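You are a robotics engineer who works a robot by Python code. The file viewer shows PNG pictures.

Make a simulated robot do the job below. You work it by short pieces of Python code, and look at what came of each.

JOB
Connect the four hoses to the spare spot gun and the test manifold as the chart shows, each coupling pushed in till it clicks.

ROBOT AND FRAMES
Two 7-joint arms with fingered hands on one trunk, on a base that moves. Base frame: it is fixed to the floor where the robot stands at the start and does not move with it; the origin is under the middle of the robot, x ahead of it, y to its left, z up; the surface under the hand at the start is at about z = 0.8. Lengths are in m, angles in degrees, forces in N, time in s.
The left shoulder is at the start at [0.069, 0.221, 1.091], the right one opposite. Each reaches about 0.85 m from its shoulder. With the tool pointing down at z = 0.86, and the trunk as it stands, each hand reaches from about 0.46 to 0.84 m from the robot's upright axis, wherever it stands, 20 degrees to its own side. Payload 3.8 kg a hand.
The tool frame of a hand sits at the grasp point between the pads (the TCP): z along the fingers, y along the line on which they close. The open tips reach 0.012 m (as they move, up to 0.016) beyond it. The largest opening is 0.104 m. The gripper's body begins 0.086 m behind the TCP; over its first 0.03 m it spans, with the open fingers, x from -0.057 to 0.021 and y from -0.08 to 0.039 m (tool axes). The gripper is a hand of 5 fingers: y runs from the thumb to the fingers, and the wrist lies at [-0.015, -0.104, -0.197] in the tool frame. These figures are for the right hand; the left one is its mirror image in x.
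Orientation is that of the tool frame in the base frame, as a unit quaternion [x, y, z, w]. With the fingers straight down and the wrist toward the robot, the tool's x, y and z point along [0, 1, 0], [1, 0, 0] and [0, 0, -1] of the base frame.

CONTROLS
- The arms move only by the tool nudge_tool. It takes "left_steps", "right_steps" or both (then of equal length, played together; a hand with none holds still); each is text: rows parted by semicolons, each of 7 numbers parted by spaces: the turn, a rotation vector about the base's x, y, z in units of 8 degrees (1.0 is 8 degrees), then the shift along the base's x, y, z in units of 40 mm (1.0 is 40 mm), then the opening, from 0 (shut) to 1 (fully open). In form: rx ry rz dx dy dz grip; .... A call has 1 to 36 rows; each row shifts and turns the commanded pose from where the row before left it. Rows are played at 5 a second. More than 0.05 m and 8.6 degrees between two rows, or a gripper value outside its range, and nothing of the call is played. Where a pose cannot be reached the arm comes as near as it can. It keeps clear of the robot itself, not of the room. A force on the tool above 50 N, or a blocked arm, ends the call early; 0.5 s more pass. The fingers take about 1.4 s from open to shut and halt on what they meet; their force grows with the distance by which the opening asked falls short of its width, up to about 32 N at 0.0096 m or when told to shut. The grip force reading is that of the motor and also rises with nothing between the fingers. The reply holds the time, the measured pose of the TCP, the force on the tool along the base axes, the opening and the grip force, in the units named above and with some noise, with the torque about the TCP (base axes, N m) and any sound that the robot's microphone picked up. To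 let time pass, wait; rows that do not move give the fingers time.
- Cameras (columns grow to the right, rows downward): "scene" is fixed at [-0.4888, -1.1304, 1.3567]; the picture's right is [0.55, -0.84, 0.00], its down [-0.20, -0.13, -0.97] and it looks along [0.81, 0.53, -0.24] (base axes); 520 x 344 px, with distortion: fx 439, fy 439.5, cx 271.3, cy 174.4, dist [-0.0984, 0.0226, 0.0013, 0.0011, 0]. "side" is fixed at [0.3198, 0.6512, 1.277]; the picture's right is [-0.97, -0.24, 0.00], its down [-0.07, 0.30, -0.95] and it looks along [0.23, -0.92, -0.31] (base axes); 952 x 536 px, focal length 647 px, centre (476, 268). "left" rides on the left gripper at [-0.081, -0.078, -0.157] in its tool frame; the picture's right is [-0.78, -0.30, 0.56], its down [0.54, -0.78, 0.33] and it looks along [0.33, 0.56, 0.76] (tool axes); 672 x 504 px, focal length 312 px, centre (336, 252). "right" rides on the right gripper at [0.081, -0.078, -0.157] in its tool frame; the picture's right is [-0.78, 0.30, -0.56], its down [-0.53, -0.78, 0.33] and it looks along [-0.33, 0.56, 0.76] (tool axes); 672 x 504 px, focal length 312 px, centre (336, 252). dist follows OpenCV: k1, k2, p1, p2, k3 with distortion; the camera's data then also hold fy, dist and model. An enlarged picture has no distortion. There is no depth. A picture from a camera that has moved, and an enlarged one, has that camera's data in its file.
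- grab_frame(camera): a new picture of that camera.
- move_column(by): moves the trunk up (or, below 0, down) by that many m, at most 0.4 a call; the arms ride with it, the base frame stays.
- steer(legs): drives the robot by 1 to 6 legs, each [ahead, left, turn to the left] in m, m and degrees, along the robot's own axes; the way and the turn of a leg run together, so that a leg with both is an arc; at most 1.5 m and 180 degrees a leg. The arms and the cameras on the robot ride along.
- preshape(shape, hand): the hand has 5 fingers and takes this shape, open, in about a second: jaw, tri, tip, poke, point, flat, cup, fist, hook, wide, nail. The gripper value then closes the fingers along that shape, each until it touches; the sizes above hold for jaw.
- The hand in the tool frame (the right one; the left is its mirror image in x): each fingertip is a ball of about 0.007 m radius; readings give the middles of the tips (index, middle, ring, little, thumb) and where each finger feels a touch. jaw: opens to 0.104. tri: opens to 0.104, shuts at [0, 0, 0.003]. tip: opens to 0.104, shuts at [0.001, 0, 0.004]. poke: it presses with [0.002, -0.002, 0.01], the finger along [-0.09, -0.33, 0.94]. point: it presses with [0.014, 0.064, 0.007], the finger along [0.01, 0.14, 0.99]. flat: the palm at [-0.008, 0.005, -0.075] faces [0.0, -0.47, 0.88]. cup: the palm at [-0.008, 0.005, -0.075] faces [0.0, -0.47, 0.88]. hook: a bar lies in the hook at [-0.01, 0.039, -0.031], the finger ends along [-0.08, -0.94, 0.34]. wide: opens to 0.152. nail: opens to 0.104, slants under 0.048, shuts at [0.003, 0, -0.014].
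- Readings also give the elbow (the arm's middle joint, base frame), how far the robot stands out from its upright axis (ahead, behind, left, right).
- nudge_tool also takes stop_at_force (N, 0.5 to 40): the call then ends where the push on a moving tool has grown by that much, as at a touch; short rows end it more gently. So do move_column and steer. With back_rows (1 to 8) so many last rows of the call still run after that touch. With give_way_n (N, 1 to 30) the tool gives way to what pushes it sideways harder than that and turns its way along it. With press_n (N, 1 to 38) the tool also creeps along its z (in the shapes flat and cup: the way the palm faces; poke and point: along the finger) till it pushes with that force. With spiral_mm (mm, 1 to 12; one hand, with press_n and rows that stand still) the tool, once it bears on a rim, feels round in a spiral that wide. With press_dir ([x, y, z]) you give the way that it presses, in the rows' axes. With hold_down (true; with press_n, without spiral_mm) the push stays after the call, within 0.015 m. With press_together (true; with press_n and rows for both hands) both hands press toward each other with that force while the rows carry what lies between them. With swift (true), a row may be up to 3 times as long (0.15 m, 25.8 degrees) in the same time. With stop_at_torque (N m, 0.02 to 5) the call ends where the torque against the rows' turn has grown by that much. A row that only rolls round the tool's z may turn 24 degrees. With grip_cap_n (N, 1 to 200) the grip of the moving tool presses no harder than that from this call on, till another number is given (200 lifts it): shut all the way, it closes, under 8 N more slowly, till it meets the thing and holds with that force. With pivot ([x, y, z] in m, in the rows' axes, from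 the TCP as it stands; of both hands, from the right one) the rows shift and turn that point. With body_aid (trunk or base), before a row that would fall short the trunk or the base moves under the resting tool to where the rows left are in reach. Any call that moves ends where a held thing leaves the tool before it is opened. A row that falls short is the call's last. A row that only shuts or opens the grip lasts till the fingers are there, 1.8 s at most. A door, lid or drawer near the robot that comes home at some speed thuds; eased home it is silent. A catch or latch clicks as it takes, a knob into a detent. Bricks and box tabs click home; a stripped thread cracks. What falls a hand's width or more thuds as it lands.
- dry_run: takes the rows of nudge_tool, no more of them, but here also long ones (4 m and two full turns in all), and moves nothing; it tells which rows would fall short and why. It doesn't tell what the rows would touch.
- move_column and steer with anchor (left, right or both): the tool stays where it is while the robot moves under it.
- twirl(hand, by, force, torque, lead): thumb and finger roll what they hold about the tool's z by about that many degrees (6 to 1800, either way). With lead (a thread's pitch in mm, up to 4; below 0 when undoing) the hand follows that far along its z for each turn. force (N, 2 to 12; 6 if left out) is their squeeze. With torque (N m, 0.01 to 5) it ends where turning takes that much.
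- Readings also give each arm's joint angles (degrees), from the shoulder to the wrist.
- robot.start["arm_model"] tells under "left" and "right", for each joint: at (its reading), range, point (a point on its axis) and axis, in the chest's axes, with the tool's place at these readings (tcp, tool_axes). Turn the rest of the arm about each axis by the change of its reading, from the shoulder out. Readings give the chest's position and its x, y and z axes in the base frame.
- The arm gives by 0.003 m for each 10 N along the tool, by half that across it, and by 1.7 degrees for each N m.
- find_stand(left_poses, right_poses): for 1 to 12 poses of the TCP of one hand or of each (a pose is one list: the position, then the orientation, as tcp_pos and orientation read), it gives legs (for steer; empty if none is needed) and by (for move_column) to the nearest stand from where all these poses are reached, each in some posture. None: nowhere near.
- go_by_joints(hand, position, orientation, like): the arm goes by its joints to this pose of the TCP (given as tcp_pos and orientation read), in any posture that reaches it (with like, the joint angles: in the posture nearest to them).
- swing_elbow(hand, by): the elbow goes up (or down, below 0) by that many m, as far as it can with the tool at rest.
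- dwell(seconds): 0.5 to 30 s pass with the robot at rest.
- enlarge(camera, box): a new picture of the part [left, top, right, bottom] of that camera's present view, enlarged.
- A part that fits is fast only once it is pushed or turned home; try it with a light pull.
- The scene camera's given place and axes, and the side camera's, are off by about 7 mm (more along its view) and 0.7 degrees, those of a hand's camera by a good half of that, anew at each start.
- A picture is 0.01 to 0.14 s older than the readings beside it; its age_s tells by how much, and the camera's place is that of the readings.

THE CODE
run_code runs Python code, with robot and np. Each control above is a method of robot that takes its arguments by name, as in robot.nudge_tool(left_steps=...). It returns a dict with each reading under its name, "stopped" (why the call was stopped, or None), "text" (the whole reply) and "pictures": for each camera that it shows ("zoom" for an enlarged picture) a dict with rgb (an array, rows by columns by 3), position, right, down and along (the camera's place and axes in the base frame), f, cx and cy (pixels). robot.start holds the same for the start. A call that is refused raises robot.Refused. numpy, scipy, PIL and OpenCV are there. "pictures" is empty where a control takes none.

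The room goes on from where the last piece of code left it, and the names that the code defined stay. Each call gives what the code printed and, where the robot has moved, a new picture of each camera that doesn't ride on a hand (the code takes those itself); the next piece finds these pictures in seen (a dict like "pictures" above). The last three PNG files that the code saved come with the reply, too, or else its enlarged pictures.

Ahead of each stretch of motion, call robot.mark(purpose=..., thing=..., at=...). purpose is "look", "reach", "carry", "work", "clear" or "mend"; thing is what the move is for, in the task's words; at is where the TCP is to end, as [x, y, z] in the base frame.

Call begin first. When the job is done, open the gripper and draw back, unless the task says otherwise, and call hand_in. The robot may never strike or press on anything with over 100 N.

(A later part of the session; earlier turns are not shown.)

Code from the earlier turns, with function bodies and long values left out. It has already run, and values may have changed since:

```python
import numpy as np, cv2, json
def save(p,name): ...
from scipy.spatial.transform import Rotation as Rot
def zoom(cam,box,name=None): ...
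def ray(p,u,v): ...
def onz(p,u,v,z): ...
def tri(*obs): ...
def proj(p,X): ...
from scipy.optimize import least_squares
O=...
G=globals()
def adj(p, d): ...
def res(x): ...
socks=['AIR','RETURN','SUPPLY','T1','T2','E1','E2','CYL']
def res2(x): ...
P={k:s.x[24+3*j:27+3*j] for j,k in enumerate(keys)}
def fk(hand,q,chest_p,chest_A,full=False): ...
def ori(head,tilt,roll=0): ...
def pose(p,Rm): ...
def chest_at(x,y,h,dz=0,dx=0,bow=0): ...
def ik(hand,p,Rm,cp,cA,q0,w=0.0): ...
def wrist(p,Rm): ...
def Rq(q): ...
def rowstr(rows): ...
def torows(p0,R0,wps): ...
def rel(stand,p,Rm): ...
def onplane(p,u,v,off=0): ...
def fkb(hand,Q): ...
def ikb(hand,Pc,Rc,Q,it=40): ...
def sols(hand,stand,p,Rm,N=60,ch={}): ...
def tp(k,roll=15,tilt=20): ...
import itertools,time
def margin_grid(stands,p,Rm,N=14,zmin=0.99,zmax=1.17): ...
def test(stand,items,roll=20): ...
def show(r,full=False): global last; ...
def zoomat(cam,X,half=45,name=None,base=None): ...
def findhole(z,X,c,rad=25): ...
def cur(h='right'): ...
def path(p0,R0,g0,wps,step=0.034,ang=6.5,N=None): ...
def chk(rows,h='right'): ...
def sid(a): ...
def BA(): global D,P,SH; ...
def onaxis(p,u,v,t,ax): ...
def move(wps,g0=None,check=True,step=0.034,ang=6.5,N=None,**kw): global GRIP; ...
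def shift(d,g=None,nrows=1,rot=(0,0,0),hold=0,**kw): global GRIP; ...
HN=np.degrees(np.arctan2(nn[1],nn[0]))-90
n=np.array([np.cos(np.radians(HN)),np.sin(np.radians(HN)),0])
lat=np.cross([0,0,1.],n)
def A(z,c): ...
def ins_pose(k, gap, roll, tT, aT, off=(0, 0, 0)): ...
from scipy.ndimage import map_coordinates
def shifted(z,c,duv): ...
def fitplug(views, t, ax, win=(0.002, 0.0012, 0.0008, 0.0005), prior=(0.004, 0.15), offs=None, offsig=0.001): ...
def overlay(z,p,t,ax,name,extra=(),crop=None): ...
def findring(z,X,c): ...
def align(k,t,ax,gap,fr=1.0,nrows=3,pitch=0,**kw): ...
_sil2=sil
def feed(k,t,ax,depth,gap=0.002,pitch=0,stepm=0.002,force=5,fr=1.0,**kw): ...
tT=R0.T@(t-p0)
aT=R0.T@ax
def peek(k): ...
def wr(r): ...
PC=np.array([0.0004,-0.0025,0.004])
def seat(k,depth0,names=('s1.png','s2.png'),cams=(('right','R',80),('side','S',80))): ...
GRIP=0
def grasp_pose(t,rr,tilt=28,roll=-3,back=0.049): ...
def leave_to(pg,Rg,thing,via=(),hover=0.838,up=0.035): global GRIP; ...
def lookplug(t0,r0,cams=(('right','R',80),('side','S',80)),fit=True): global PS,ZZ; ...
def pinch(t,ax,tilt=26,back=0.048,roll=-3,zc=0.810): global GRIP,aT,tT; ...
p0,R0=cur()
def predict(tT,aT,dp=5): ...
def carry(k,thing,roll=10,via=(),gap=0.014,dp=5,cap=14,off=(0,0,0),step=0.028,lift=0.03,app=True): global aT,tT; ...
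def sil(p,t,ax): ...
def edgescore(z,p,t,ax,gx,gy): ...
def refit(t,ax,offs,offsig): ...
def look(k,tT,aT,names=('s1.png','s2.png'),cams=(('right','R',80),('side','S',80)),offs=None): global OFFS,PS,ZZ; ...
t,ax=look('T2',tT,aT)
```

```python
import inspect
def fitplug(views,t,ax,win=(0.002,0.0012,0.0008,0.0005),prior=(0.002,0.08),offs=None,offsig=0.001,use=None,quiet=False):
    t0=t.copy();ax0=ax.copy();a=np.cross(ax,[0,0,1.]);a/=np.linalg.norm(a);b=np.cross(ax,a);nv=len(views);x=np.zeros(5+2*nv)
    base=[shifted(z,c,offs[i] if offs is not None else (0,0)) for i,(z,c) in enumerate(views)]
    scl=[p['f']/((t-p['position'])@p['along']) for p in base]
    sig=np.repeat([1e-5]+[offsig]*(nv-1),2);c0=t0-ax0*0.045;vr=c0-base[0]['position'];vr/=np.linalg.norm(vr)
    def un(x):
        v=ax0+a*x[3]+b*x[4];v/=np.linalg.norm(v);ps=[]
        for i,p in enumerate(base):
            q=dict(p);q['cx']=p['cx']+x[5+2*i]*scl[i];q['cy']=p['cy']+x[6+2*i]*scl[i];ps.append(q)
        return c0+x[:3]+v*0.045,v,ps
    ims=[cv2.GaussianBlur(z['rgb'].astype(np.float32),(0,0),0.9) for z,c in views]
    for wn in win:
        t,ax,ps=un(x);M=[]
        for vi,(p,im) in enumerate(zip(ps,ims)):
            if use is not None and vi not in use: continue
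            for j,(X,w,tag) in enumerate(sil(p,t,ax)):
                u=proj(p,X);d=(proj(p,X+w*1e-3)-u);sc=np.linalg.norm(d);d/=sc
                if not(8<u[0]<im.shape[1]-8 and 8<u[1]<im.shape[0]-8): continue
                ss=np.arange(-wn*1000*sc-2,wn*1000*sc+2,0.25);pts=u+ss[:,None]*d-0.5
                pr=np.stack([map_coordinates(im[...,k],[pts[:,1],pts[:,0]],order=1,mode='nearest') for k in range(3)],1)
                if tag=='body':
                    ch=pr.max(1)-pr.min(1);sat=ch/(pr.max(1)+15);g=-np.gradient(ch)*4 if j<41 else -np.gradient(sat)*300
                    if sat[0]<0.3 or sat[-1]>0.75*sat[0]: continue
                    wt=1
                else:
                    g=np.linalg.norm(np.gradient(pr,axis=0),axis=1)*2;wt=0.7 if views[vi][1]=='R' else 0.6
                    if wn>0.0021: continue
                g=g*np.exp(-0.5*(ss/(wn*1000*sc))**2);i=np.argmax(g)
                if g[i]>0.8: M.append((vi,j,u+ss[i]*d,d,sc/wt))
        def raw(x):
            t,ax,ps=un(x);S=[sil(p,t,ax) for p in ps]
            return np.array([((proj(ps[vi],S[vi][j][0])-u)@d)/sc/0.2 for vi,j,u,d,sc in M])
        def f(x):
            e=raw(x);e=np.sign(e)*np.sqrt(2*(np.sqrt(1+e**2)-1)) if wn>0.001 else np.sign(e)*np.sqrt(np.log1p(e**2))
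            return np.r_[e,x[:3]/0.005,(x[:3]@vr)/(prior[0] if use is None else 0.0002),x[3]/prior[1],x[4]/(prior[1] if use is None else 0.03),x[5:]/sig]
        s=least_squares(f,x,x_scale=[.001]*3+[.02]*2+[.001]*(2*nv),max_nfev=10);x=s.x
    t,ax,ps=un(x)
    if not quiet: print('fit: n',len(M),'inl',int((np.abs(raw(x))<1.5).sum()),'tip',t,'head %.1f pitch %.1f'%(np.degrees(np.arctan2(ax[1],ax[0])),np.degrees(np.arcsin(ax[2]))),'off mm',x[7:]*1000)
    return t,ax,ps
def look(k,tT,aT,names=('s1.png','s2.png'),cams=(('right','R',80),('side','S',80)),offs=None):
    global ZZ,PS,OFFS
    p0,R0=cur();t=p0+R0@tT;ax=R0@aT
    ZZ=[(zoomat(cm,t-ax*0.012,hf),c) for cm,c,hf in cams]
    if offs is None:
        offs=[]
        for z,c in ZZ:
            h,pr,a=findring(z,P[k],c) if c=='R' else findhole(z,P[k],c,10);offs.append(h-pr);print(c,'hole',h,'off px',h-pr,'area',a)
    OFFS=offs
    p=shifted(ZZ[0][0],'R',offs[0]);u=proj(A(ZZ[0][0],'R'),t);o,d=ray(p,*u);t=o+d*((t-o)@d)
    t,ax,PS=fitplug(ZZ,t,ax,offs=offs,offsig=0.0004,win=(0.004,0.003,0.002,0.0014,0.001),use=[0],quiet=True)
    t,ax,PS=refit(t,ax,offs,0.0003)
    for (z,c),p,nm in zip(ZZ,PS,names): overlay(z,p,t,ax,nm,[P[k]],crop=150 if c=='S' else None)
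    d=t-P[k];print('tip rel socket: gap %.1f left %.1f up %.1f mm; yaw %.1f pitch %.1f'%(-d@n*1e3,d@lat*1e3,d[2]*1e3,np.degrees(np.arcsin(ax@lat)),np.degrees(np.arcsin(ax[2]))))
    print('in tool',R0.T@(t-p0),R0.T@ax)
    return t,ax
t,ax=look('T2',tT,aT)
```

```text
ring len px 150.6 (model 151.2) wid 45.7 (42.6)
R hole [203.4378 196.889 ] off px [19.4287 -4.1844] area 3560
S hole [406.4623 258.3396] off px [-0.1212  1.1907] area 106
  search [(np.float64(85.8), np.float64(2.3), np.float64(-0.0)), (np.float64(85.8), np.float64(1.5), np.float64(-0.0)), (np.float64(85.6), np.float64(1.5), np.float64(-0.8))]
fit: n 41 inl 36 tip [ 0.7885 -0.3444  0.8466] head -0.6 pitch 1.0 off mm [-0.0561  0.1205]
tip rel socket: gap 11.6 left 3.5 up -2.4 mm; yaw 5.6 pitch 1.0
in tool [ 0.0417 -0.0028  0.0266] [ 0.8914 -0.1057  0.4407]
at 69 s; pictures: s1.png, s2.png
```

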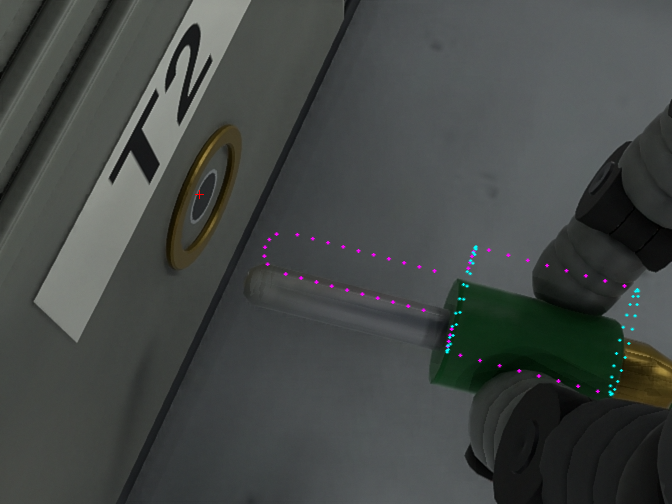

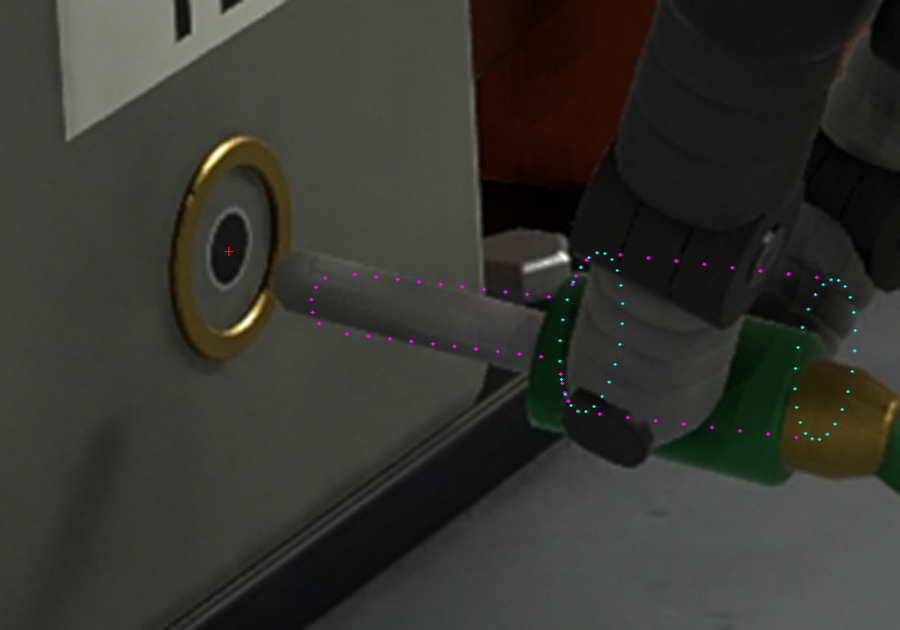

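```python
HUE={'G':65,'R':0,'Y':24,'B':110}
def prep(z,col):
    im=z['rgb'];hsv=cv2.cvtColor(cv2.GaussianBlur(im,(0,0),0.8),cv2.COLOR_RGB2HSV).astype(np.float32)
    dh=np.abs((hsv[...,0]-HUE[col]+90)%180-90);w={'G':18,'R':5,'Y':7,'B':14}[col]
    m=np.clip((hsv[...,1]-50)/70,0,1)*np.clip((w+3-dh)/4,0,1)*np.clip((hsv[...,2]-10)/10,0,1)
    return m.astype(np.float32),np.log(im.astype(np.float32)+12)
S_PIN=np.linspace(0.004,0.026,9);S_BODY=np.linspace(0.032,0.053,7);TH_T=np.radians([-50,-25,0,25,50]);TH_R=np.radians([-65,-52,-40,40,52,65])
def nrm(v): return v/np.linalg.norm(v,axis=-1,keepdims=True)
def silv(p,T,AX):
    v=nrm(T-AX*0.03-p['position']);w=nrm(np.cross(AX,v));e=nrm(AX-v*(AX*v).sum(1,keepdims=True));f=nrm(v-AX*(AX*v).sum(1,keepdims=True));fe=(f*e).sum(1,keepdims=True);f=f*np.sign(fe);fe=np.abs(fe)
    X=[];W=[]
    for s_ in S_PIN:
        for sg in (1,-1): X.append(T-AX*s_+sg*w*0.003);W.append(sg*w)
    for th in TH_T:
        m=e*np.cos(th)+w*np.sin(th);X.append(T-AX*0.003+m*0.003);W.append(m)
    for s_ in S_BODY:
        for sg in (1,-1): X.append(T-AX*s_+sg*w*0.008);W.append(sg*w)
    for th in TH_R:
        X.append(T-AX*0.03+(f*np.cos(th)+w*np.sin(th))*0.008);W.append(nrm(e*np.cos(th)+w*np.sin(th)*fe))
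    X=np.stack(X,1)-p['position'];W=np.stack(W,1);B=np.array([p['right'],p['down'],p['along']]).T
    q=X@B;U=q[...,:2]/q[...,2:]*p['f']+[p['cx']-.5,p['cy']-.5];q2=(X+W*1e-4)@B;Dn=nrm(q2[...,:2]/q2[...,2:]-q[...,:2]/q[...,2:])
    return U.astype(np.float32),Dn.astype(np.float32)
NP=2*len(S_PIN)+len(TH_T)
def samp(im,U): return cv2.remap(im,U[...,0].copy(),U[...,1].copy(),cv2.INTER_LINEAR,borderMode=cv2.BORDER_REPLICATE)
def cem(views,ps,t,ax,col,sp=0.003,sa=0.10,N=700,back=0.045,stages=(1.2,1.2,0.7,0.7,0.4,0.4,0.25,0.25)):
    pre=[prep(z,col) for z,c in views];c0=t-ax*back;a=nrm(np.cross(ax,[0,0,1.]));b=np.cross(ax,a)
    mu=np.zeros(5);C=np.diag([sp**2]*3+[sa**2]*2);rs=np.random.default_rng(1);cache={}
    for sg in stages:
        x=rs.multivariate_normal(mu,C,N);x[0]=mu;AX=nrm(ax+x[:,3:4]*a+x[:,4:5]*b);T=c0+x[:,:3]+AX*back;sc=np.zeros(N)
        for vi,(p,(m,lg)) in enumerate(zip(ps,pre)):
            k=p['f']/((t-p['position'])@p['along'])*1e-3;px=max(sg*k,0.9)
            if (vi,sg) not in cache: cache[vi,sg]=(cv2.GaussianBlur(m,(0,0),px*0.7),cv2.GaussianBlur(lg,(0,0),max(px*0.5,0.8)))
            mb,lb=cache[vi,sg];U,Dn=silv(p,T,AX)
            sc+=np.clip(samp(mb,(U-Dn*px)[:,NP:])-samp(mb,(U+Dn*px)[:,NP:]),-0.3,1).sum(1)
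            g=np.linalg.norm(samp(lb,(U-Dn*px*.8)[:,:NP])-samp(lb,(U+Dn*px*.8)[:,:NP]),axis=-1)
            sc+=0.6*(g/(g+0.12)).sum(1)
        sc-=0.15*((x[:,:3]/sp)**2).sum(1)+0.1*((x[:,3:]/sa)**2).sum(1)
        i=np.argsort(-sc)[:N//14];mu=x[i[:len(i)//2]].mean(0);C=np.cov(x[i].T)*1.6+np.diag([(sg*1.5e-4)**2]*3+[(sg*0.006)**2]*2)
    v=nrm(ax+mu[3]*a+mu[4]*b);return c0+mu[:3]+v*back,v,sc.max()
def report(k,t,ax):
    d=t-P[k];print('%s: gap %.1f left %.1f up %.1f mm; yaw %.1f pitch %.1f'%(k,-d@n*1e3,d@lat*1e3,d[2]*1e3,np.degrees(np.arcsin(ax@lat)),np.degrees(np.arcsin(ax[2]))))
t1=time.time();p0,R0=cur();ps=[shifted(z,c,o) for (z,c),o in zip(ZZ,OFFS)]
t,ax,sc=cem(ZZ,ps,p0+R0@tT,R0@aT,'G');print(time.time()-t1,sc);report('T2',t,ax)
for (z,c),p,nm in zip(ZZ,ps,('s1.png','s2.png')): overlay(z,p,t,ax,nm,[P['T2']],crop=150 if c=='S' else None)
```

```text
Traceback (most recent call last):
  File "code54", line 44, in <module>
    t,ax,sc=cem(ZZ,ps,p0+R0@tT,R0@aT,'G');print(time.time()-t1,sc);report('T2',t,ax)
            ~~~^^^^^^^^^^^^^^^^^^^^^^^^^^
  File "code54", line 35, in cem
    sc+=np.clip(samp(mb,(U-Dn*px)[:,NP:])-samp(mb,(U+Dn*px)[:,NP:]),-0.3,1).sum(1)
                ~~~~^^^^^^^^^^^^^^^^^^^^^
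  File "code54", line 25, in samp
    def samp(im,U): return cv2.remap(im,U[...,0].copy(),U[...,1].copy(),cv2.INTER_LINEAR,borderMode=cv2.BORDER_REPLICATE)
                           ~~~~~~~~~^^^^^^^^^^^^^^^^^^^^^^^^^^^^^^^^^^^^^^^^^^^^^^^^^^^^^^^^^^^^^^^^^^^^^^^^^^^^^^^^^^^^^
cv2.error: OpenCV(4.12.0) /io/opencv/modules/imgproc/src/imgwarp.cpp:1821: error: (-215:Assertion failed) ((map1.type() == CV_32FC2 || map1.type() == CV_16SC2) && map2.empty()) || (map1.type() == CV_32FC1 && map2.type() == CV_32FC1) in function 'remap'
at 69 s; pictures: none, as the robot has not moved
```

```python
def samp(im,U): return cv2.remap(im,np.ascontiguousarray(U[...,0],np.float32),np.ascontiguousarray(U[...,1],np.float32),cv2.INTER_LINEAR,borderMode=cv2.BORDER_REPLICATE)
t1=time.time();p0,R0=cur();ps=[shifted(z,c,o) for (z,c),o in zip(ZZ,OFFS)]
t,ax,sc=cem(ZZ,ps,p0+R0@tT,R0@aT,'G');print(time.time()-t1,sc);report('T2',t,ax)
for (z,c),p,nm in zip(ZZ,ps,('s1.png','s2.png')): overlay(z,p,t,ax,nm,[P['T2']],crop=150 if c=='S' else None)
t1=time.time();findring(ZZ[0][0],P['T2'],'R');print(time.time()-t1);findhole(ZZ[1][0],P['T2'],'S',10);print(time.time()-t1)
```

```text
0.4230844974517822 23.215592834389753
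T2: gap 12.0 left 10.8 up 2.3 mm; yaw 8.3 pitch 9.6
  ring len px 150.6 (model 151.2) wid 45.7 (42.6)
0.03999519348144531
0.11525559425354004
at 69 s; pictures: s1.png, s2.png
```

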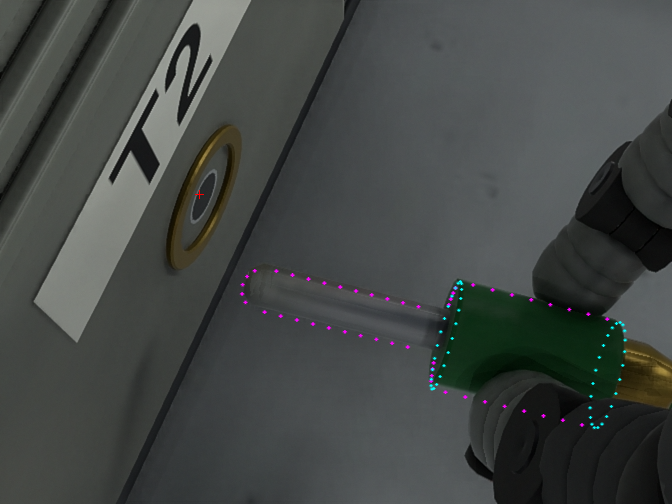

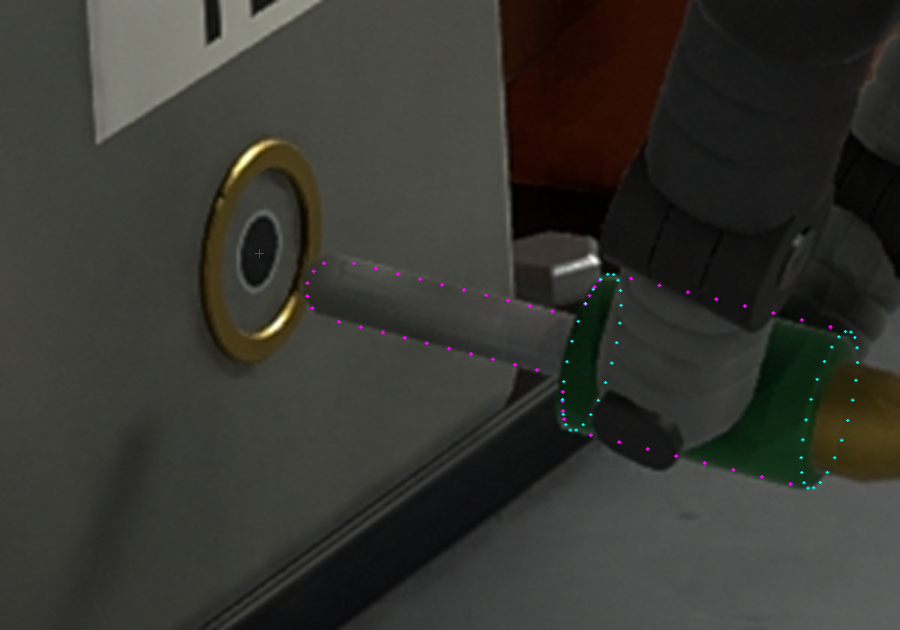

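```python
SIDE=robot.start['pictures']['side'];SCENE=robot.start['pictures']['scene']
CAMP=np.array([0.081,-0.078,-0.157])
_p,_R=cur();_z=ZZ[0][0];CAMA=_R.T@np.array([_z['right'],_z['down'],_z['along']]).T
def box(cam,X,half):
    if cam=='right':
        p0,R0=cur();B=R0@CAMA;b=dict(position=p0+R0@CAMP,right=B[:,0],down=B[:,1],along=B[:,2],f=312.2,cx=336,cy=252);W,H=672,504
    else: b=A(SIDE,'S') if cam=='side' else A(SCENE,'C');H,W=b['rgb'].shape[:2]
    u,v=proj(b,X);hh=half*H/W;u=np.clip(u,half,W-half);v=np.clip(v,hh,H-hh)
    return [round(u-half),round(v-hh),round(u+half),round(v+hh)]
def findhole(z,X,c,rad=25):
    u,v=proj(A(z,c),X);x0_,y0_=int(u)-40,int(v)-40;g=cv2.GaussianBlur(z['rgb'][y0_:y0_+80,x0_:x0_+80].astype(np.float32).max(2),(0,0),1.0)
    H,W=g.shape;yy,xx=np.mgrid[:H,:W];m=np.hypot(xx-40,yy-40)<rad
    gs=cv2.GaussianBlur(g,(0,0),2.0);i=np.argmin(np.where(m,gs,1e9));y0,x0=divmod(i,W)
    near=np.hypot(xx-x0,yy-y0)<10;th=(gs[y0,x0]+np.percentile(g[near],80))/2
    nl,lab=cv2.connectedComponents((g<th).astype(np.uint8));b=lab==lab[y0,x0]
    return np.array([xx[b].mean()+.5+x0_,yy[b].mean()+.5+y0_]),np.array([u,v]),int(b.sum())
SOFF={}
for k in socks:
    a_,u,v=[o for o in O[k] if o[0][0]=='S'][0];SOFF[k]=(np.array([u,v])-proj(A(G[a_],'S'),P[k]))*3850/G[a_]['f']
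SOFF['T2']=np.array([-0.15,1.1])
LOG=[]
def flook(k,col,roff=None,sp=0.003,sa=0.10):
    global ZZ,PS,OFFS,tT,aT
    p0,R0=cur();t=p0+R0@tT;ax=R0@aT
    zs=zoom('side',box('side',t-ax*0.012,80));zr=zoom('right',box('right',t-ax*0.012,80));ZZ=[(zr,'R'),(zs,'S')]
    if roff is None:
        h,pr,a=findring(zr,P[k],'R');roff=h-pr
    OFFS=[roff,SOFF[k]];PS=[shifted(z,c,o) for (z,c),o in zip(ZZ,OFFS)]
    u=proj(A(zr,'R'),t);o,d=ray(PS[0],*u);dl=o+d*((t-o)@d)-t
    t,ax,sc=cem(ZZ,PS,t+dl,ax,col,sp=sp,sa=sa);print('  roff',roff,'score %.1f'%sc,end=' ');report(k,t,ax)
    tT=R0.T@(t-dl-p0);aT=R0.T@ax;LOG.append((k,ZZ,PS,t,ax));return t,ax,sc
def showlog(i,names=('s1.png','s2.png')):
    k,ZZ,PS,t,ax=LOG[i]
    for (z,c),p,nm in zip(ZZ,PS,names): overlay(z,p,t,ax,nm,[P[k]],crop=150 if c=='S' else None)
p0,R0=cur();u=proj(A(ZZ[0][0],'R'),t);o,d=ray(ps[0],*u);dl=o+d*((t-o)@d)-t;tT=R0.T@(t-dl-p0);aT=R0.T@ax
t,ax,sc=flook('T2','G')
if sc>18:
    r=align('T2',t,ax,0.006,nrows=4,pitch=-1,hold=1,grip_cap_n=20)
    t,ax,sc=flook('T2','G',sp=0.002,sa=0.06)
    d=t-P['T2']
    if sc>18 and np.hypot(d@lat,d[2])<0.004 and ax@n>np.cos(np.radians(7)):
        pstart=cur()[0];robot.mark(purpose='work',thing='push green hose coupling into T2',at=list(map(float,pstart+n*0.036)))
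        r=feed('T2',t,ax,0.014,gap=0.002,force=6,pitch=-0.5);wr(r)
showlog(-1,('s3.png','s4.png'));a,b=peek('T2')
```

```text
ring len px 150.7 (model 151.2) wid 45.7 (42.6)
  roff [19.5108 -4.1779] score 24.4 T2: gap 12.1 left 11.0 up 2.3 mm; yaw 8.6 pitch 9.7
shift [ 5.497  -4.1987  6.8236] rot [ 1.0019 10.6373 -8.6106]
t 70.5 stop None | pos [0.7443, -0.3458, 0.8572] F [-0.1, -0.2, -0.7] M [-0.03, 0.0, 0.02] open 0.0098 gf 9.2
   q [84.1, 59.0, -68.8, 78.1, 51.3, -108.1, 144.8] elbow [0.4228, -0.4295, 1.043]
   > right_touch: [[0.0005, 0.0072, 0.0057], -, -, -, [0.0013, -0.0089, 0.006]]
   > right joints allow a turn about the tool's z of: [40.0, -120.0]
  ring len px 154.7 (model 157.8) wid 8.4 (7.4)
  roff [13.3978 -5.0448] score 26.6 T2: gap 6.3 left 1.5 up 1.4 mm; yaw 0.0 pitch 1.6
shift [ 4.367  -1.9954  0.3128] rot [ 0.2214  2.0455 -0.0425]
t 73.5 stop stopped in row 12 (right hand): the force on the tool changed by as much as was asked; the commanded pose now lies on the row's line, as far along as the tool got | pos [0.763, -0.3499, 0.8617] F [0.4, -0.5, 1.8] M [-0.06, -0.03, 0.0] open 0.0066 gf 5.0
   q [86.6, 54.4, -69.0, 68.5, 49.7, -107.9, 139.1] elbow [0.4372, -0.4109, 1.0449]
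   > right_mean force: [-3.71, 0.01, 2.98]
   > right_touch: [-, -, -, -, [0.0004, -0.0035, 0.0045]]
   > right joints allow a turn about the tool's z of: [50.0, -120.0]
   > stopped in row 12 (right hand): the force on the tool changed by as much as was asked; the commanded pose now lies on the row's line, as far along as the tool got
   F n/lat/z [-3.7 -0.4  3. ] M n/lat/z [-0.06 -0.04  0.  ] adv 0.0190 [0.0018, 0.0063, 0.0027] [0.0006, -0.0058, 0.0005]
at 74 s; pictures: scene, side, s4.png, s1.png, s2.png
```

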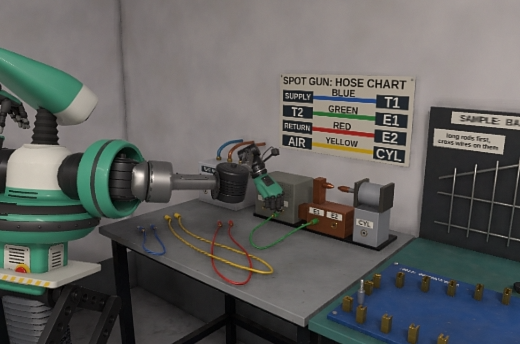

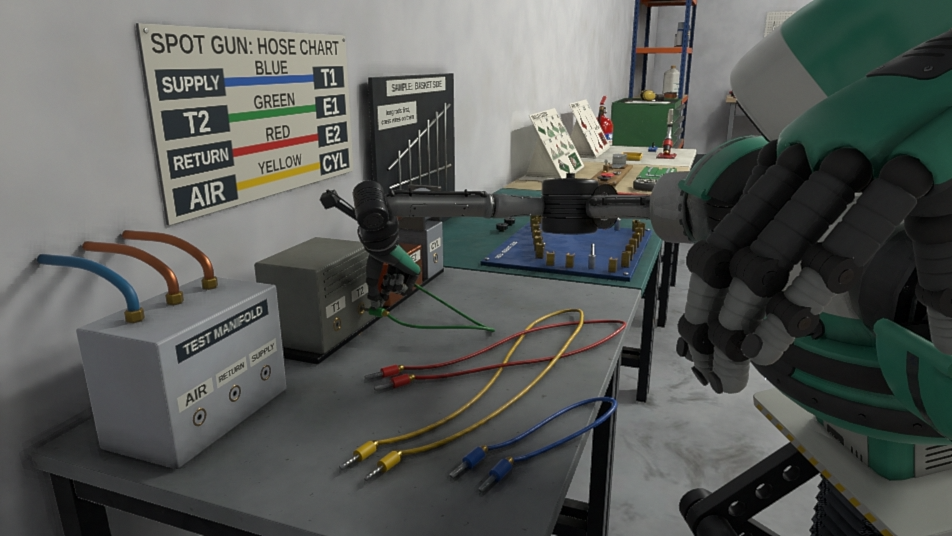

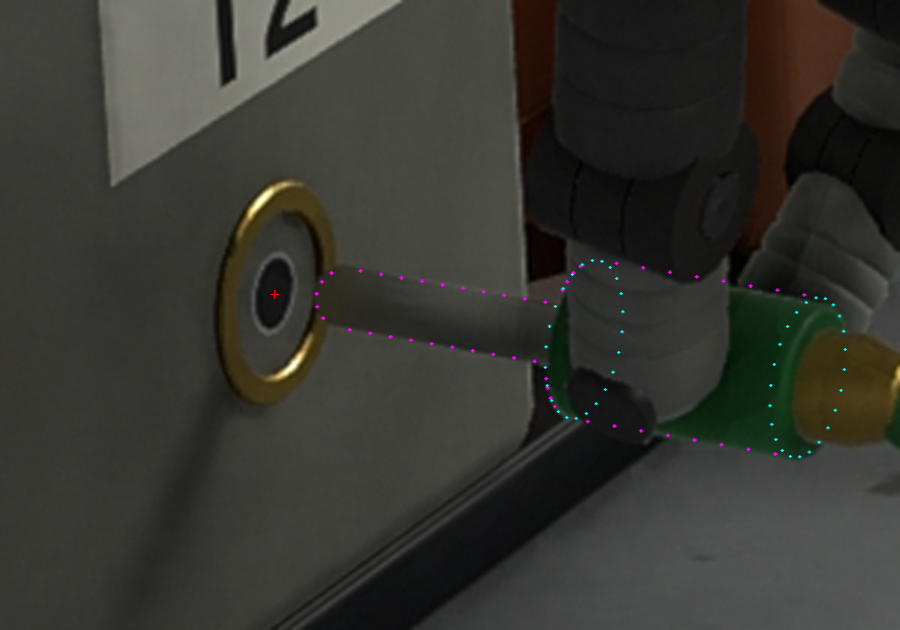

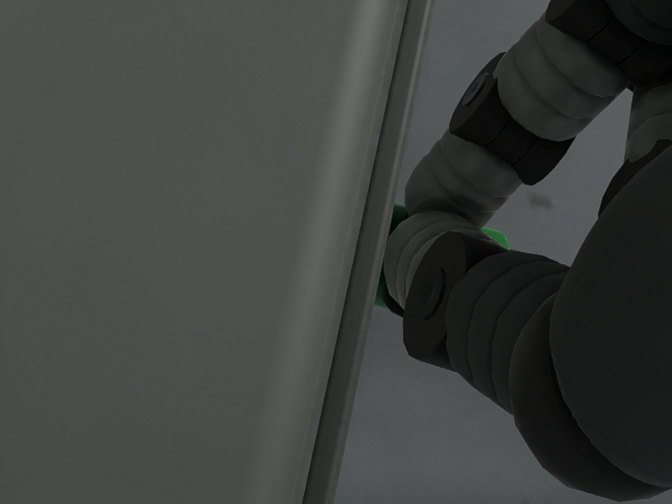

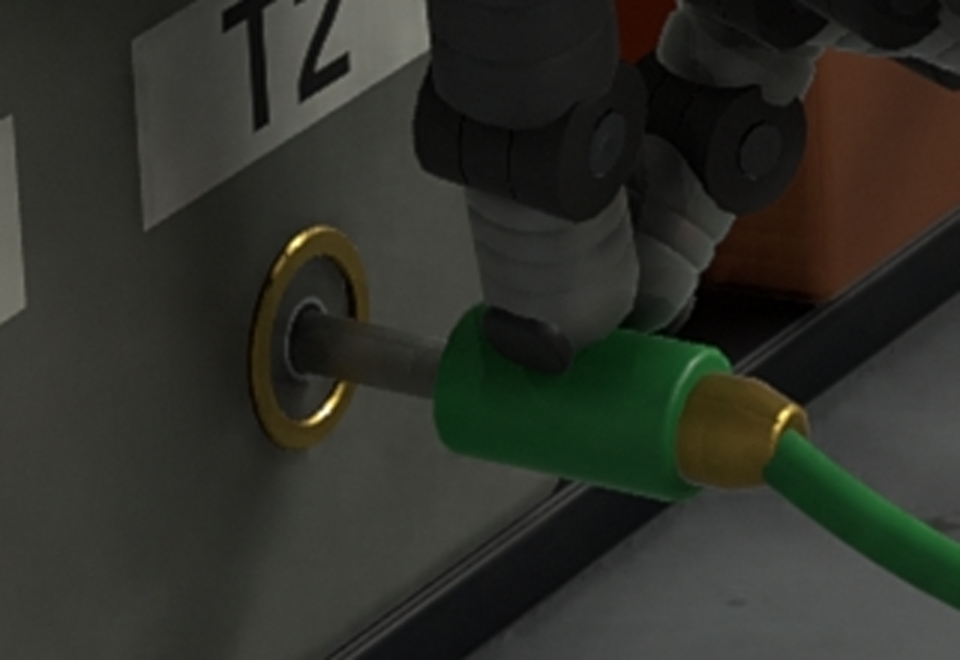

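```python
def fkoff(roff,k):
    # socket shift (along n and lat) in the arm's own frame, from the ring offset in the hand picture
    p=A(ZZ[0][0],'R');u=proj(p,P[k]);J=np.c_[proj(p,P[k]+n*1e-3)-u,proj(p,P[k]+lat*1e-3)-u];return np.linalg.solve(J,roff)*1e-3
o=fkoff(np.array([16,-4.6]),'T2');print(o)
AX=P['T2']+n*o[0]+lat*o[1];AX[2]=0.8495
Rp=ori(HN,32,8);pp=AX-n*0.046+[0,0,-0.0055]-Rp@PC
robot.mark(purpose='mend',thing='green hose coupling in T2',at=list(map(float,pp)))
r=shift(-n*0.001+[0,0,0.002],g=0.2,hold=1)
p0,R0=cur()
r=move([(pp+[0,0,0.010],Rp,0.19),(pp,Rp,0.18)],step=0.008,ang=5);print(r['right_fingertips'])
time.sleep(0.3)
p0,R0=cur();tT=R0.T@(AX+n*0.015-p0);aT=R0.T@nrm(n+[0,0,0.07])
t,ax,sc=flook('T2','G');showlog(-1)
```

```text
[-0.0019 -0.0012]
t 74.4 stop None | pos [0.7628, -0.3496, 0.8617] F [0.7, -0.1, -0.4] M [0.01, -0.01, 0.01] open 0.0203 gf 0.1
   q [86.6, 54.3, -69.0, 68.5, 49.7, -108.0, 139.0] elbow [0.4372, -0.4109, 1.0449]
   > right joints allow a turn about the tool's z of: [50.0, -120.0]
7 rows: every row is in reach
t 76.7 stop None | pos [0.7502, -0.3487, 0.8466] F [0.2, 0.4, 0.1] M [0.03, 0.02, 0.01] open 0.0178 gf 0.0
   q [77.2, 68.3, -69.8, 94.8, 40.5, -95.3, 153.3] elbow [0.3919, -0.468, 1.0397]
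   > right joints allow a turn about the tool's z of: [50.0, -130.0]
[[-0.0001, 0.0156, 0.0032], [-0.0081, -0.0043, -0.0473], [-0.0249, -0.0068, -0.0546], [-0.0364, -0.0075, -0.061], [0.0005, -0.0183, 0.0028]]
  ring len px 152.8 (model 153.4) wid 50.9 (48.1)
  roff [ 11.1825 -13.211 ] score 26.4 T2: gap -10.5 left 0.4 up 0.2 mm; yaw 2.6 pitch 2.1
at 77 s; pictures: scene, side, s1.png, s2.png
```

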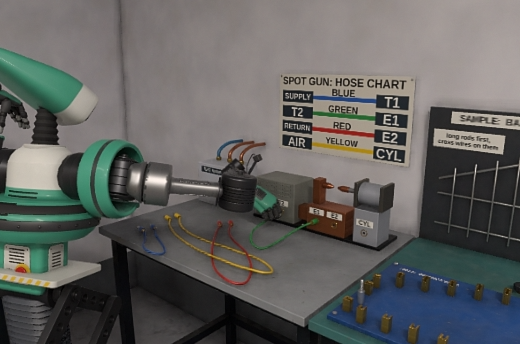

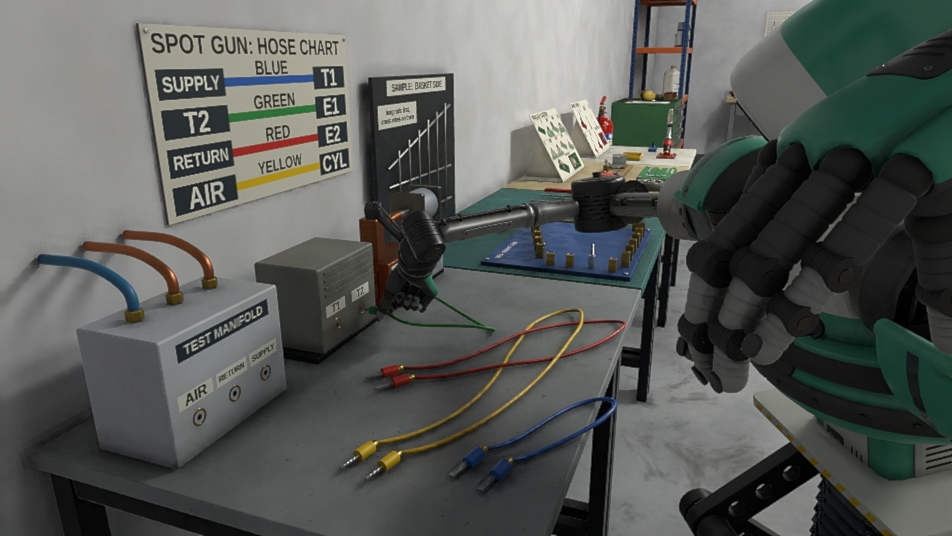

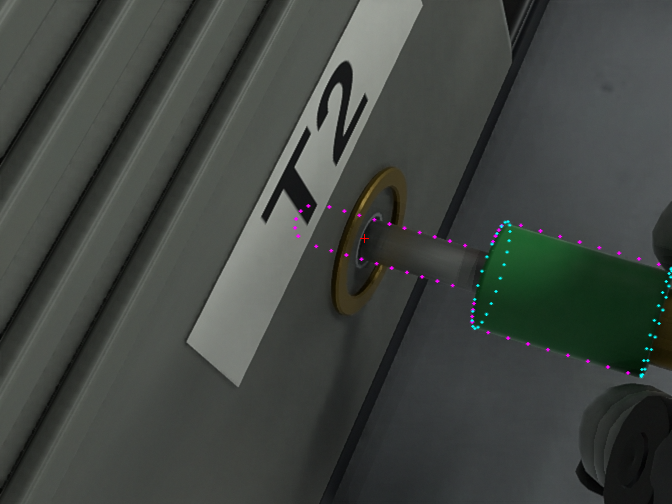

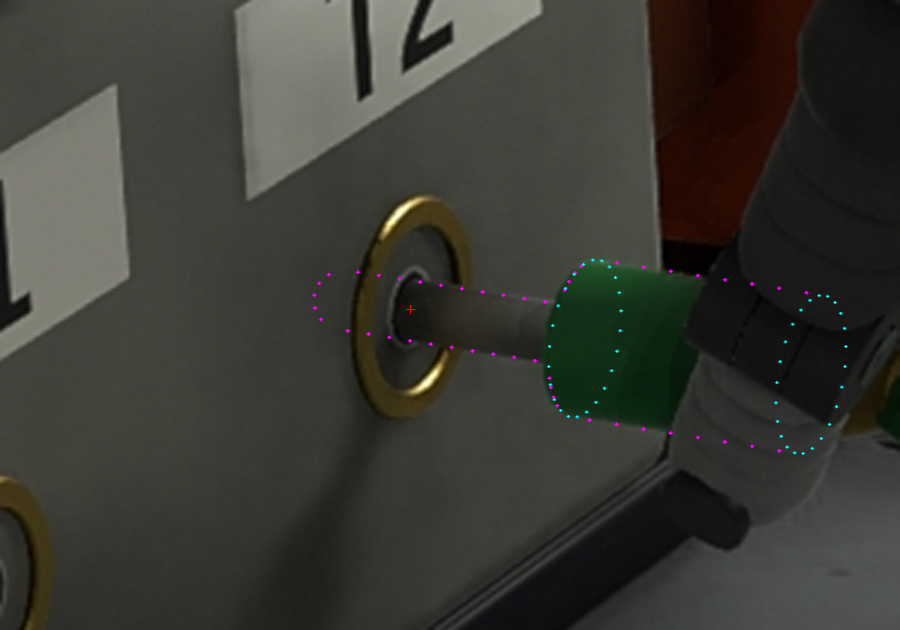

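```python
rows=[[0,0,0]+list((-n*0.004-lat*0.0008+[0,0,0.0012])/0.04)+[0.16],[0]*7,[0]*7]
r=robot.nudge_tool(right_steps=rowstr(rows),grip_cap_n=12);GRIP=0;show(r);pstart=cur()[0];wr(r)
robot.mark(purpose='work',thing='push green hose coupling home in T2',at=list(map(float,pstart+n*0.025)))
rows=[[0,0,0]+list((n*0.003+[0,0,0.0005])/0.04)+[0]]*3+[[0]*7]*8
r=robot.nudge_tool(right_steps=rowstr(rows),press_n=26,press_dir=list(map(float,n)),hold_down=True,grip_cap_n=16);show(r);wr(r)
a,b=peek('T2')
```

```text
t 78.2 stop None | pos [0.7453, -0.3477, 0.8488] F [-1.3, -0.1, 0.3] M [-0.03, 0.01, -0.03] open 0.0093 gf 5.1
   q [77.0, 68.8, -69.7, 95.8, 40.7, -95.7, 153.6] elbow [0.3866, -0.4692, 1.0431]
   > right_mean force: [-0.29, -0.16, -0.17]
   > right_touch: [[0.0035, 0.0043, 0.0031], -, -, -, [0.0025, -0.0074, 0.0018]]
   > right joints allow a turn about the tool's z of: [50.0, -130.0]
   F n/lat/z [-0.3 -0.2 -0.2] M n/lat/z [-0.03  0.01 -0.03] adv 0.0000 [0.0013, 0.009, 0.0029] [0.0006, -0.0123, 0.0034]
t 80.9 stop None | pos [0.7641, -0.3501, 0.8492] F [-17.3, 2.1, -2.5] M [0.01, 0.06, -0.15] open 0.0066 gf 16.1
   q [77.9, 65.6, -69.3, 90.0, 40.1, -94.9, 150.6] elbow [0.3996, -0.4581, 1.0346]
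   > right_mean force: [-17.86, 2.42, -1.65]
   > right_still pressing with: 26
   > right_touch: [[0.0039, 0.0059, 0.0032], -, -, -, [0.0006, -0.0067, 0.0005]]
   > right joints allow a turn about the tool's z of: [60.0, -120.0]
   F n/lat/z [-18.    0.5  -1.6] M n/lat/z [ 0.    0.06 -0.15] adv 0.0189 [0.0013, 0.009, 0.0029] [-0.0013, -0.0127, 0.0018]
at 81 s; pictures: scene, side, s1.png, s2.png
```

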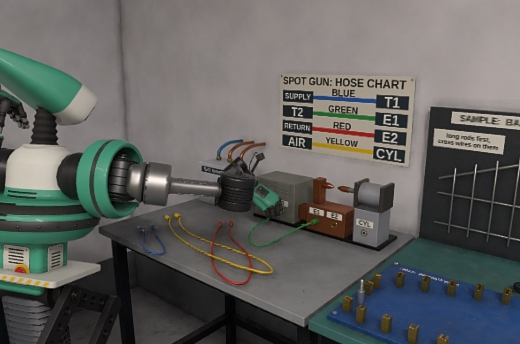

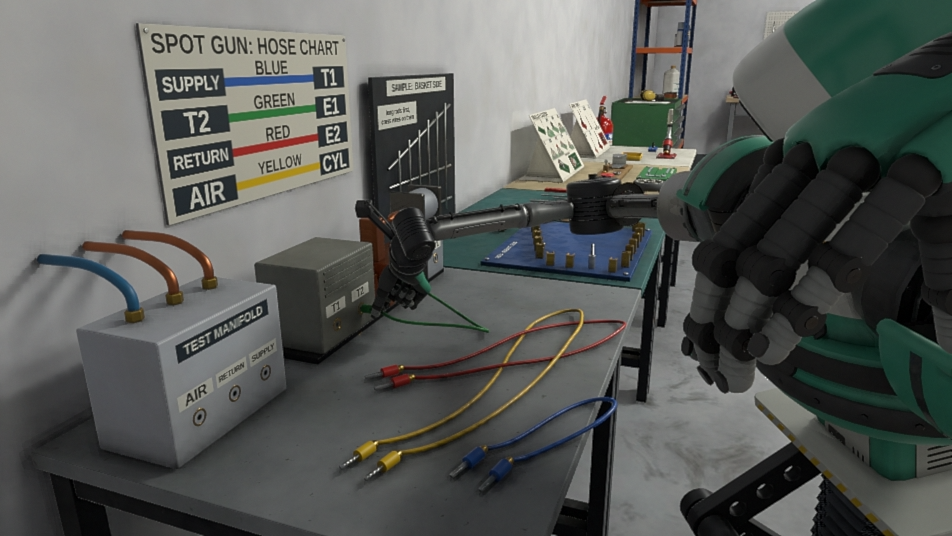

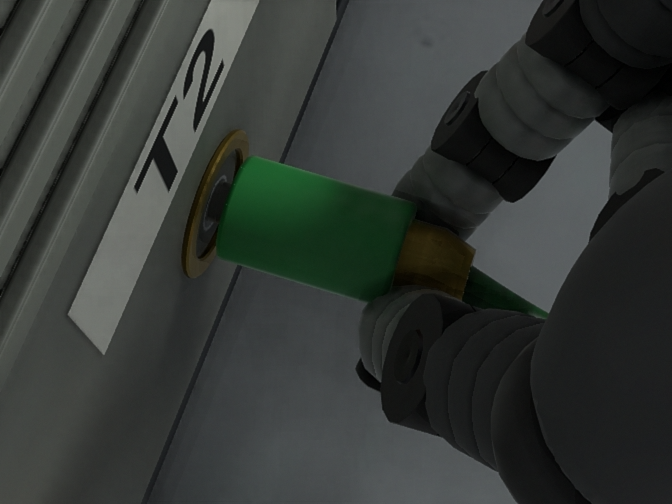

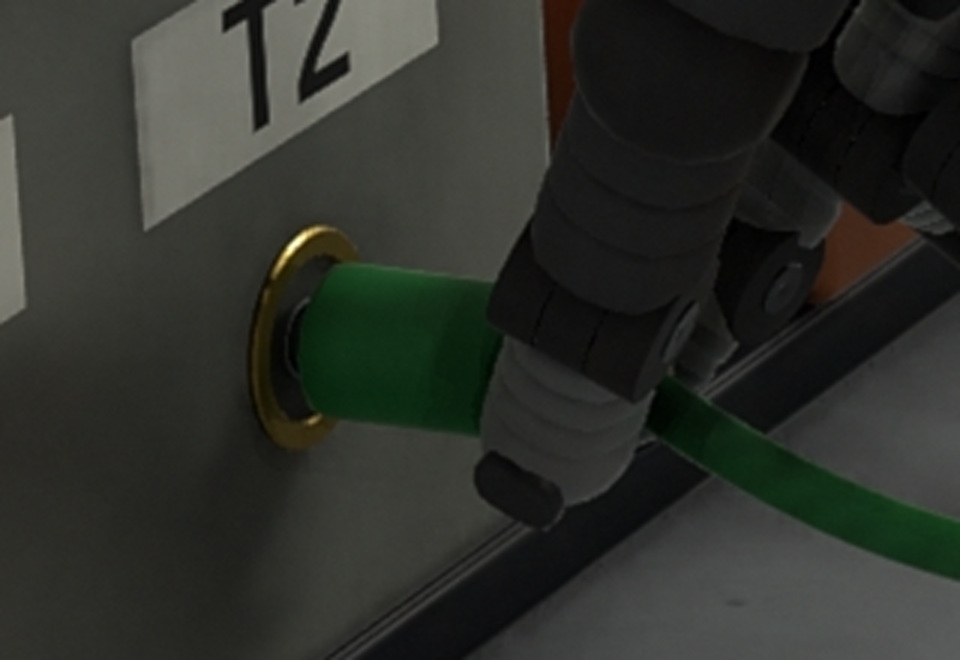

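```python
def heard(r): return 'snap' in r['text'] or 'click' in r['text']
def press(nr=6,f=27,**kw):
    r=robot.nudge_tool(right_steps=rowstr([[0]*7]*nr),press_n=f,press_dir=list(map(float,n)),**kw);show(r);wr(r);return r
def pull(thing):
    robot.mark(purpose='work',thing='light pull on '+thing,at=list(map(float,cur()[0]-n*0.006)))
    r=robot.nudge_tool(right_steps=rowstr([[0,0,0]+list(-n*0.002/0.04)+[0]]*2+[[0]*7]*5),press_n=4,press_dir=list(map(float,-n)));show(r);wr(r);return r
r=press(6)
if heard(r): pull('green coupling in T2')
a,b=peek('T2')
Z2=zoom('side',[340,330,500,420],'s3.png')
```

```text
t 82.4 stop None | pos [0.771, -0.3502, 0.8503] F [-17.3, 2.4, -1.2] M [0.07, 0.06, -0.1] open 0.0064 gf 16.0
   q [78.2, 64.6, -69.1, 87.9, 39.7, -94.3, 149.5] elbow [0.4029, -0.4533, 1.0354]
   > right_mean force: [-18.46, 2.54, -2.12]
   > right_touch: [[0.0017, 0.006, 0.0029], -, -, -, [-0.0029, -0.0077, 0.0009]]
   > right joints allow a turn about the tool's z of: [60.0, -120.0]
   > heard: snap
   F n/lat/z [-18.6   0.5  -2.1] M n/lat/z [ 0.06  0.07 -0.1 ] adv 0.0258 [0.0017, 0.0089, 0.0038] [-0.0049, -0.0116, 0.0019]
t 84.3 stop None | pos [0.7639, -0.3499, 0.8471] F [4.5, 1.4, -2.6] M [-0.01, -0.01, 0.0] open 0.0058 gf 15.7
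   q [77.2, 66.3, -68.9, 91.5, 39.3, -94.7, 151.5] elbow [0.3954, -0.4622, 1.0358]
   > right_mean force: [3.03, 1.22, -2.82]
   > right_touch: [[0.0044, 0.0045, 0.0022], -, -, -, [0.0026, -0.0072, 0.0013]]
   > right joints allow a turn about the tool's z of: [40.0, -120.0]
   F n/lat/z [ 2.9  1.5 -2.8] M n/lat/z [-0.01 -0.01  0.  ] adv 0.0187 [0.0026, 0.0072, 0.0034] [0.0014, -0.011, 0.0023]
at 84 s; pictures: scene, side, s1.png, s2.png, s3.png
```

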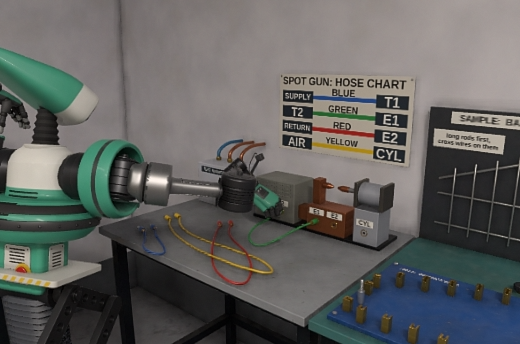

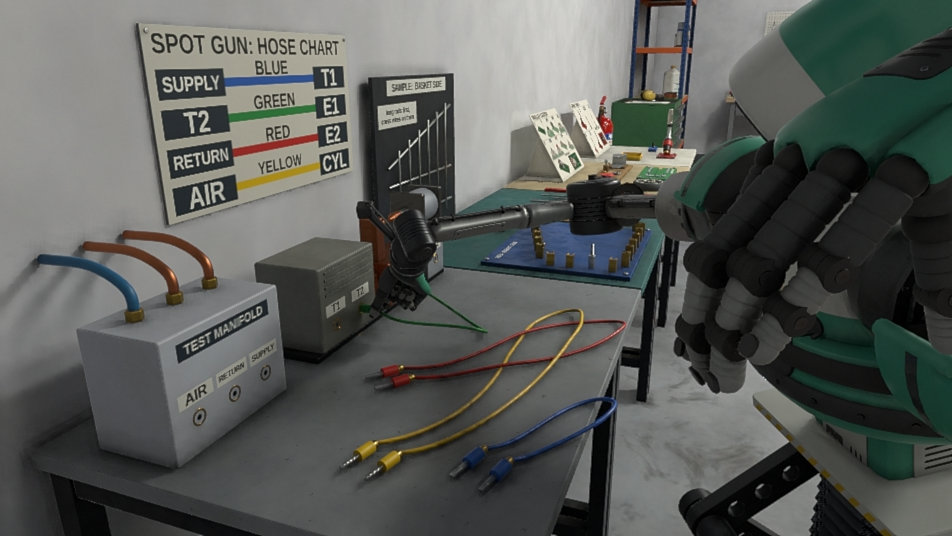

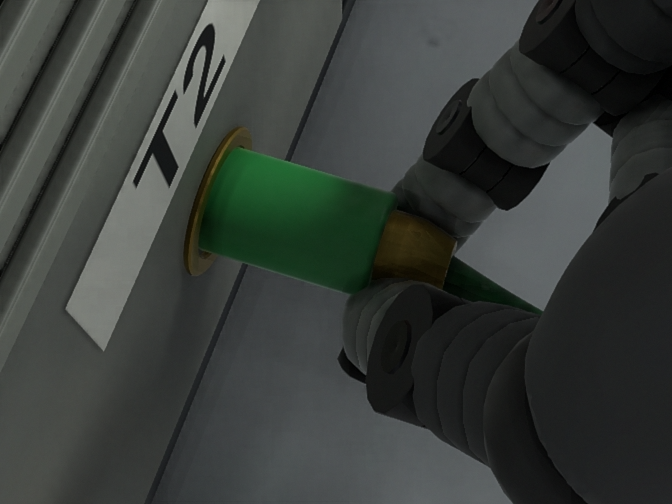

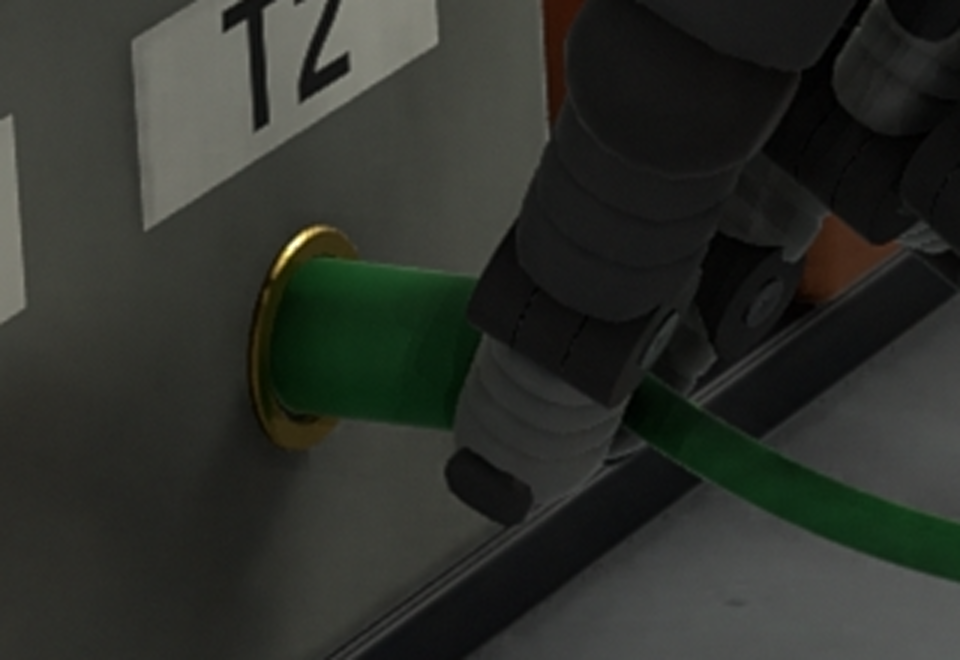

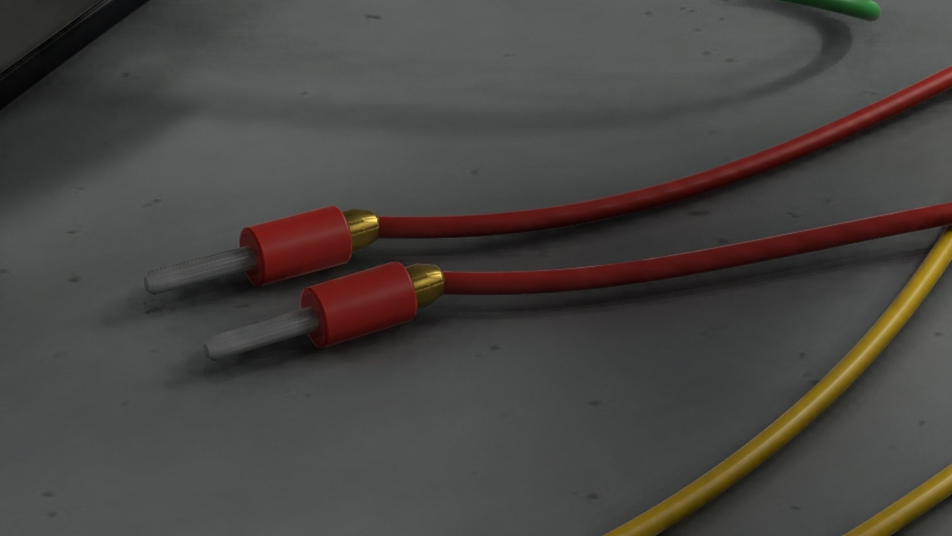

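```python
def lookplug(t0,r0,col,cams=(('right','R',80),('side','S',80)),sp=0.003,sa=0.06):
    global ZZ,PS
    ax=nrm(t0-r0);ZZ=[(zoom(cm,box(cm,t0-ax*0.03,hf)),c) for cm,c,hf in cams];PS=[A(z,c) for z,c in ZZ]
    t,ax,sc=cem(ZZ,PS,t0,ax,col,sp=sp,sa=sa)
    t,ax,PS=fitplug(ZZ,t,ax,offsig=0.0015,win=(0.002,0.0014,0.001,0.0007))
    for (z,c),p,nm in zip(ZZ,PS,('s1.png','s2.png')): overlay(z,p,t,ax,nm,crop=150 if c=='S' else None)
    return t,ax
t0,r0=P['R1t'],P['R1r']
pg,Rg=grasp_pose(t0,r0,tilt=18,back=0.045)
r=leave_to(pg,Rg,'red hose coupling');time.sleep(0.4)
t,ax=lookplug(t0,r0,'R')
```

```text
t 86.3 stop None | pos [0.7646, -0.3476, 0.8479] F [0.0, 0.5, -0.5] M [0.0, 0.0, 0.02] open 0.0219 gf 0.1
   q [77.1, 66.0, -68.9, 91.2, 39.1, -94.8, 151.5] elbow [0.3939, -0.4591, 1.0381]
   > right_mean force: [0.82, 0.36, -0.51]
   > right joints allow a turn about the tool's z of: [40.0, -120.0]
12 rows: every row is in reach
t 89.3 stop None | pos [0.6831, -0.2111, 0.8391] F [0.1, -1.0, -0.3] M [-0.03, -0.02, -0.01] open 0.0233 gf 0.0
   q [76.0, 69.1, -72.4, 115.4, 35.6, -87.2, 117.1] elbow [0.3863, -0.4697, 1.0399]
   > right joints allow a turn about the tool's z of: [70.0, -70.0]
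fit: n 94 inl 93 tip [ 0.7204 -0.1762  0.8058] head 46.3 pitch 1.1 off mm [ 0.2989 -1.0111]
at 89 s; pictures: scene, side, s1.png, s2.png
```

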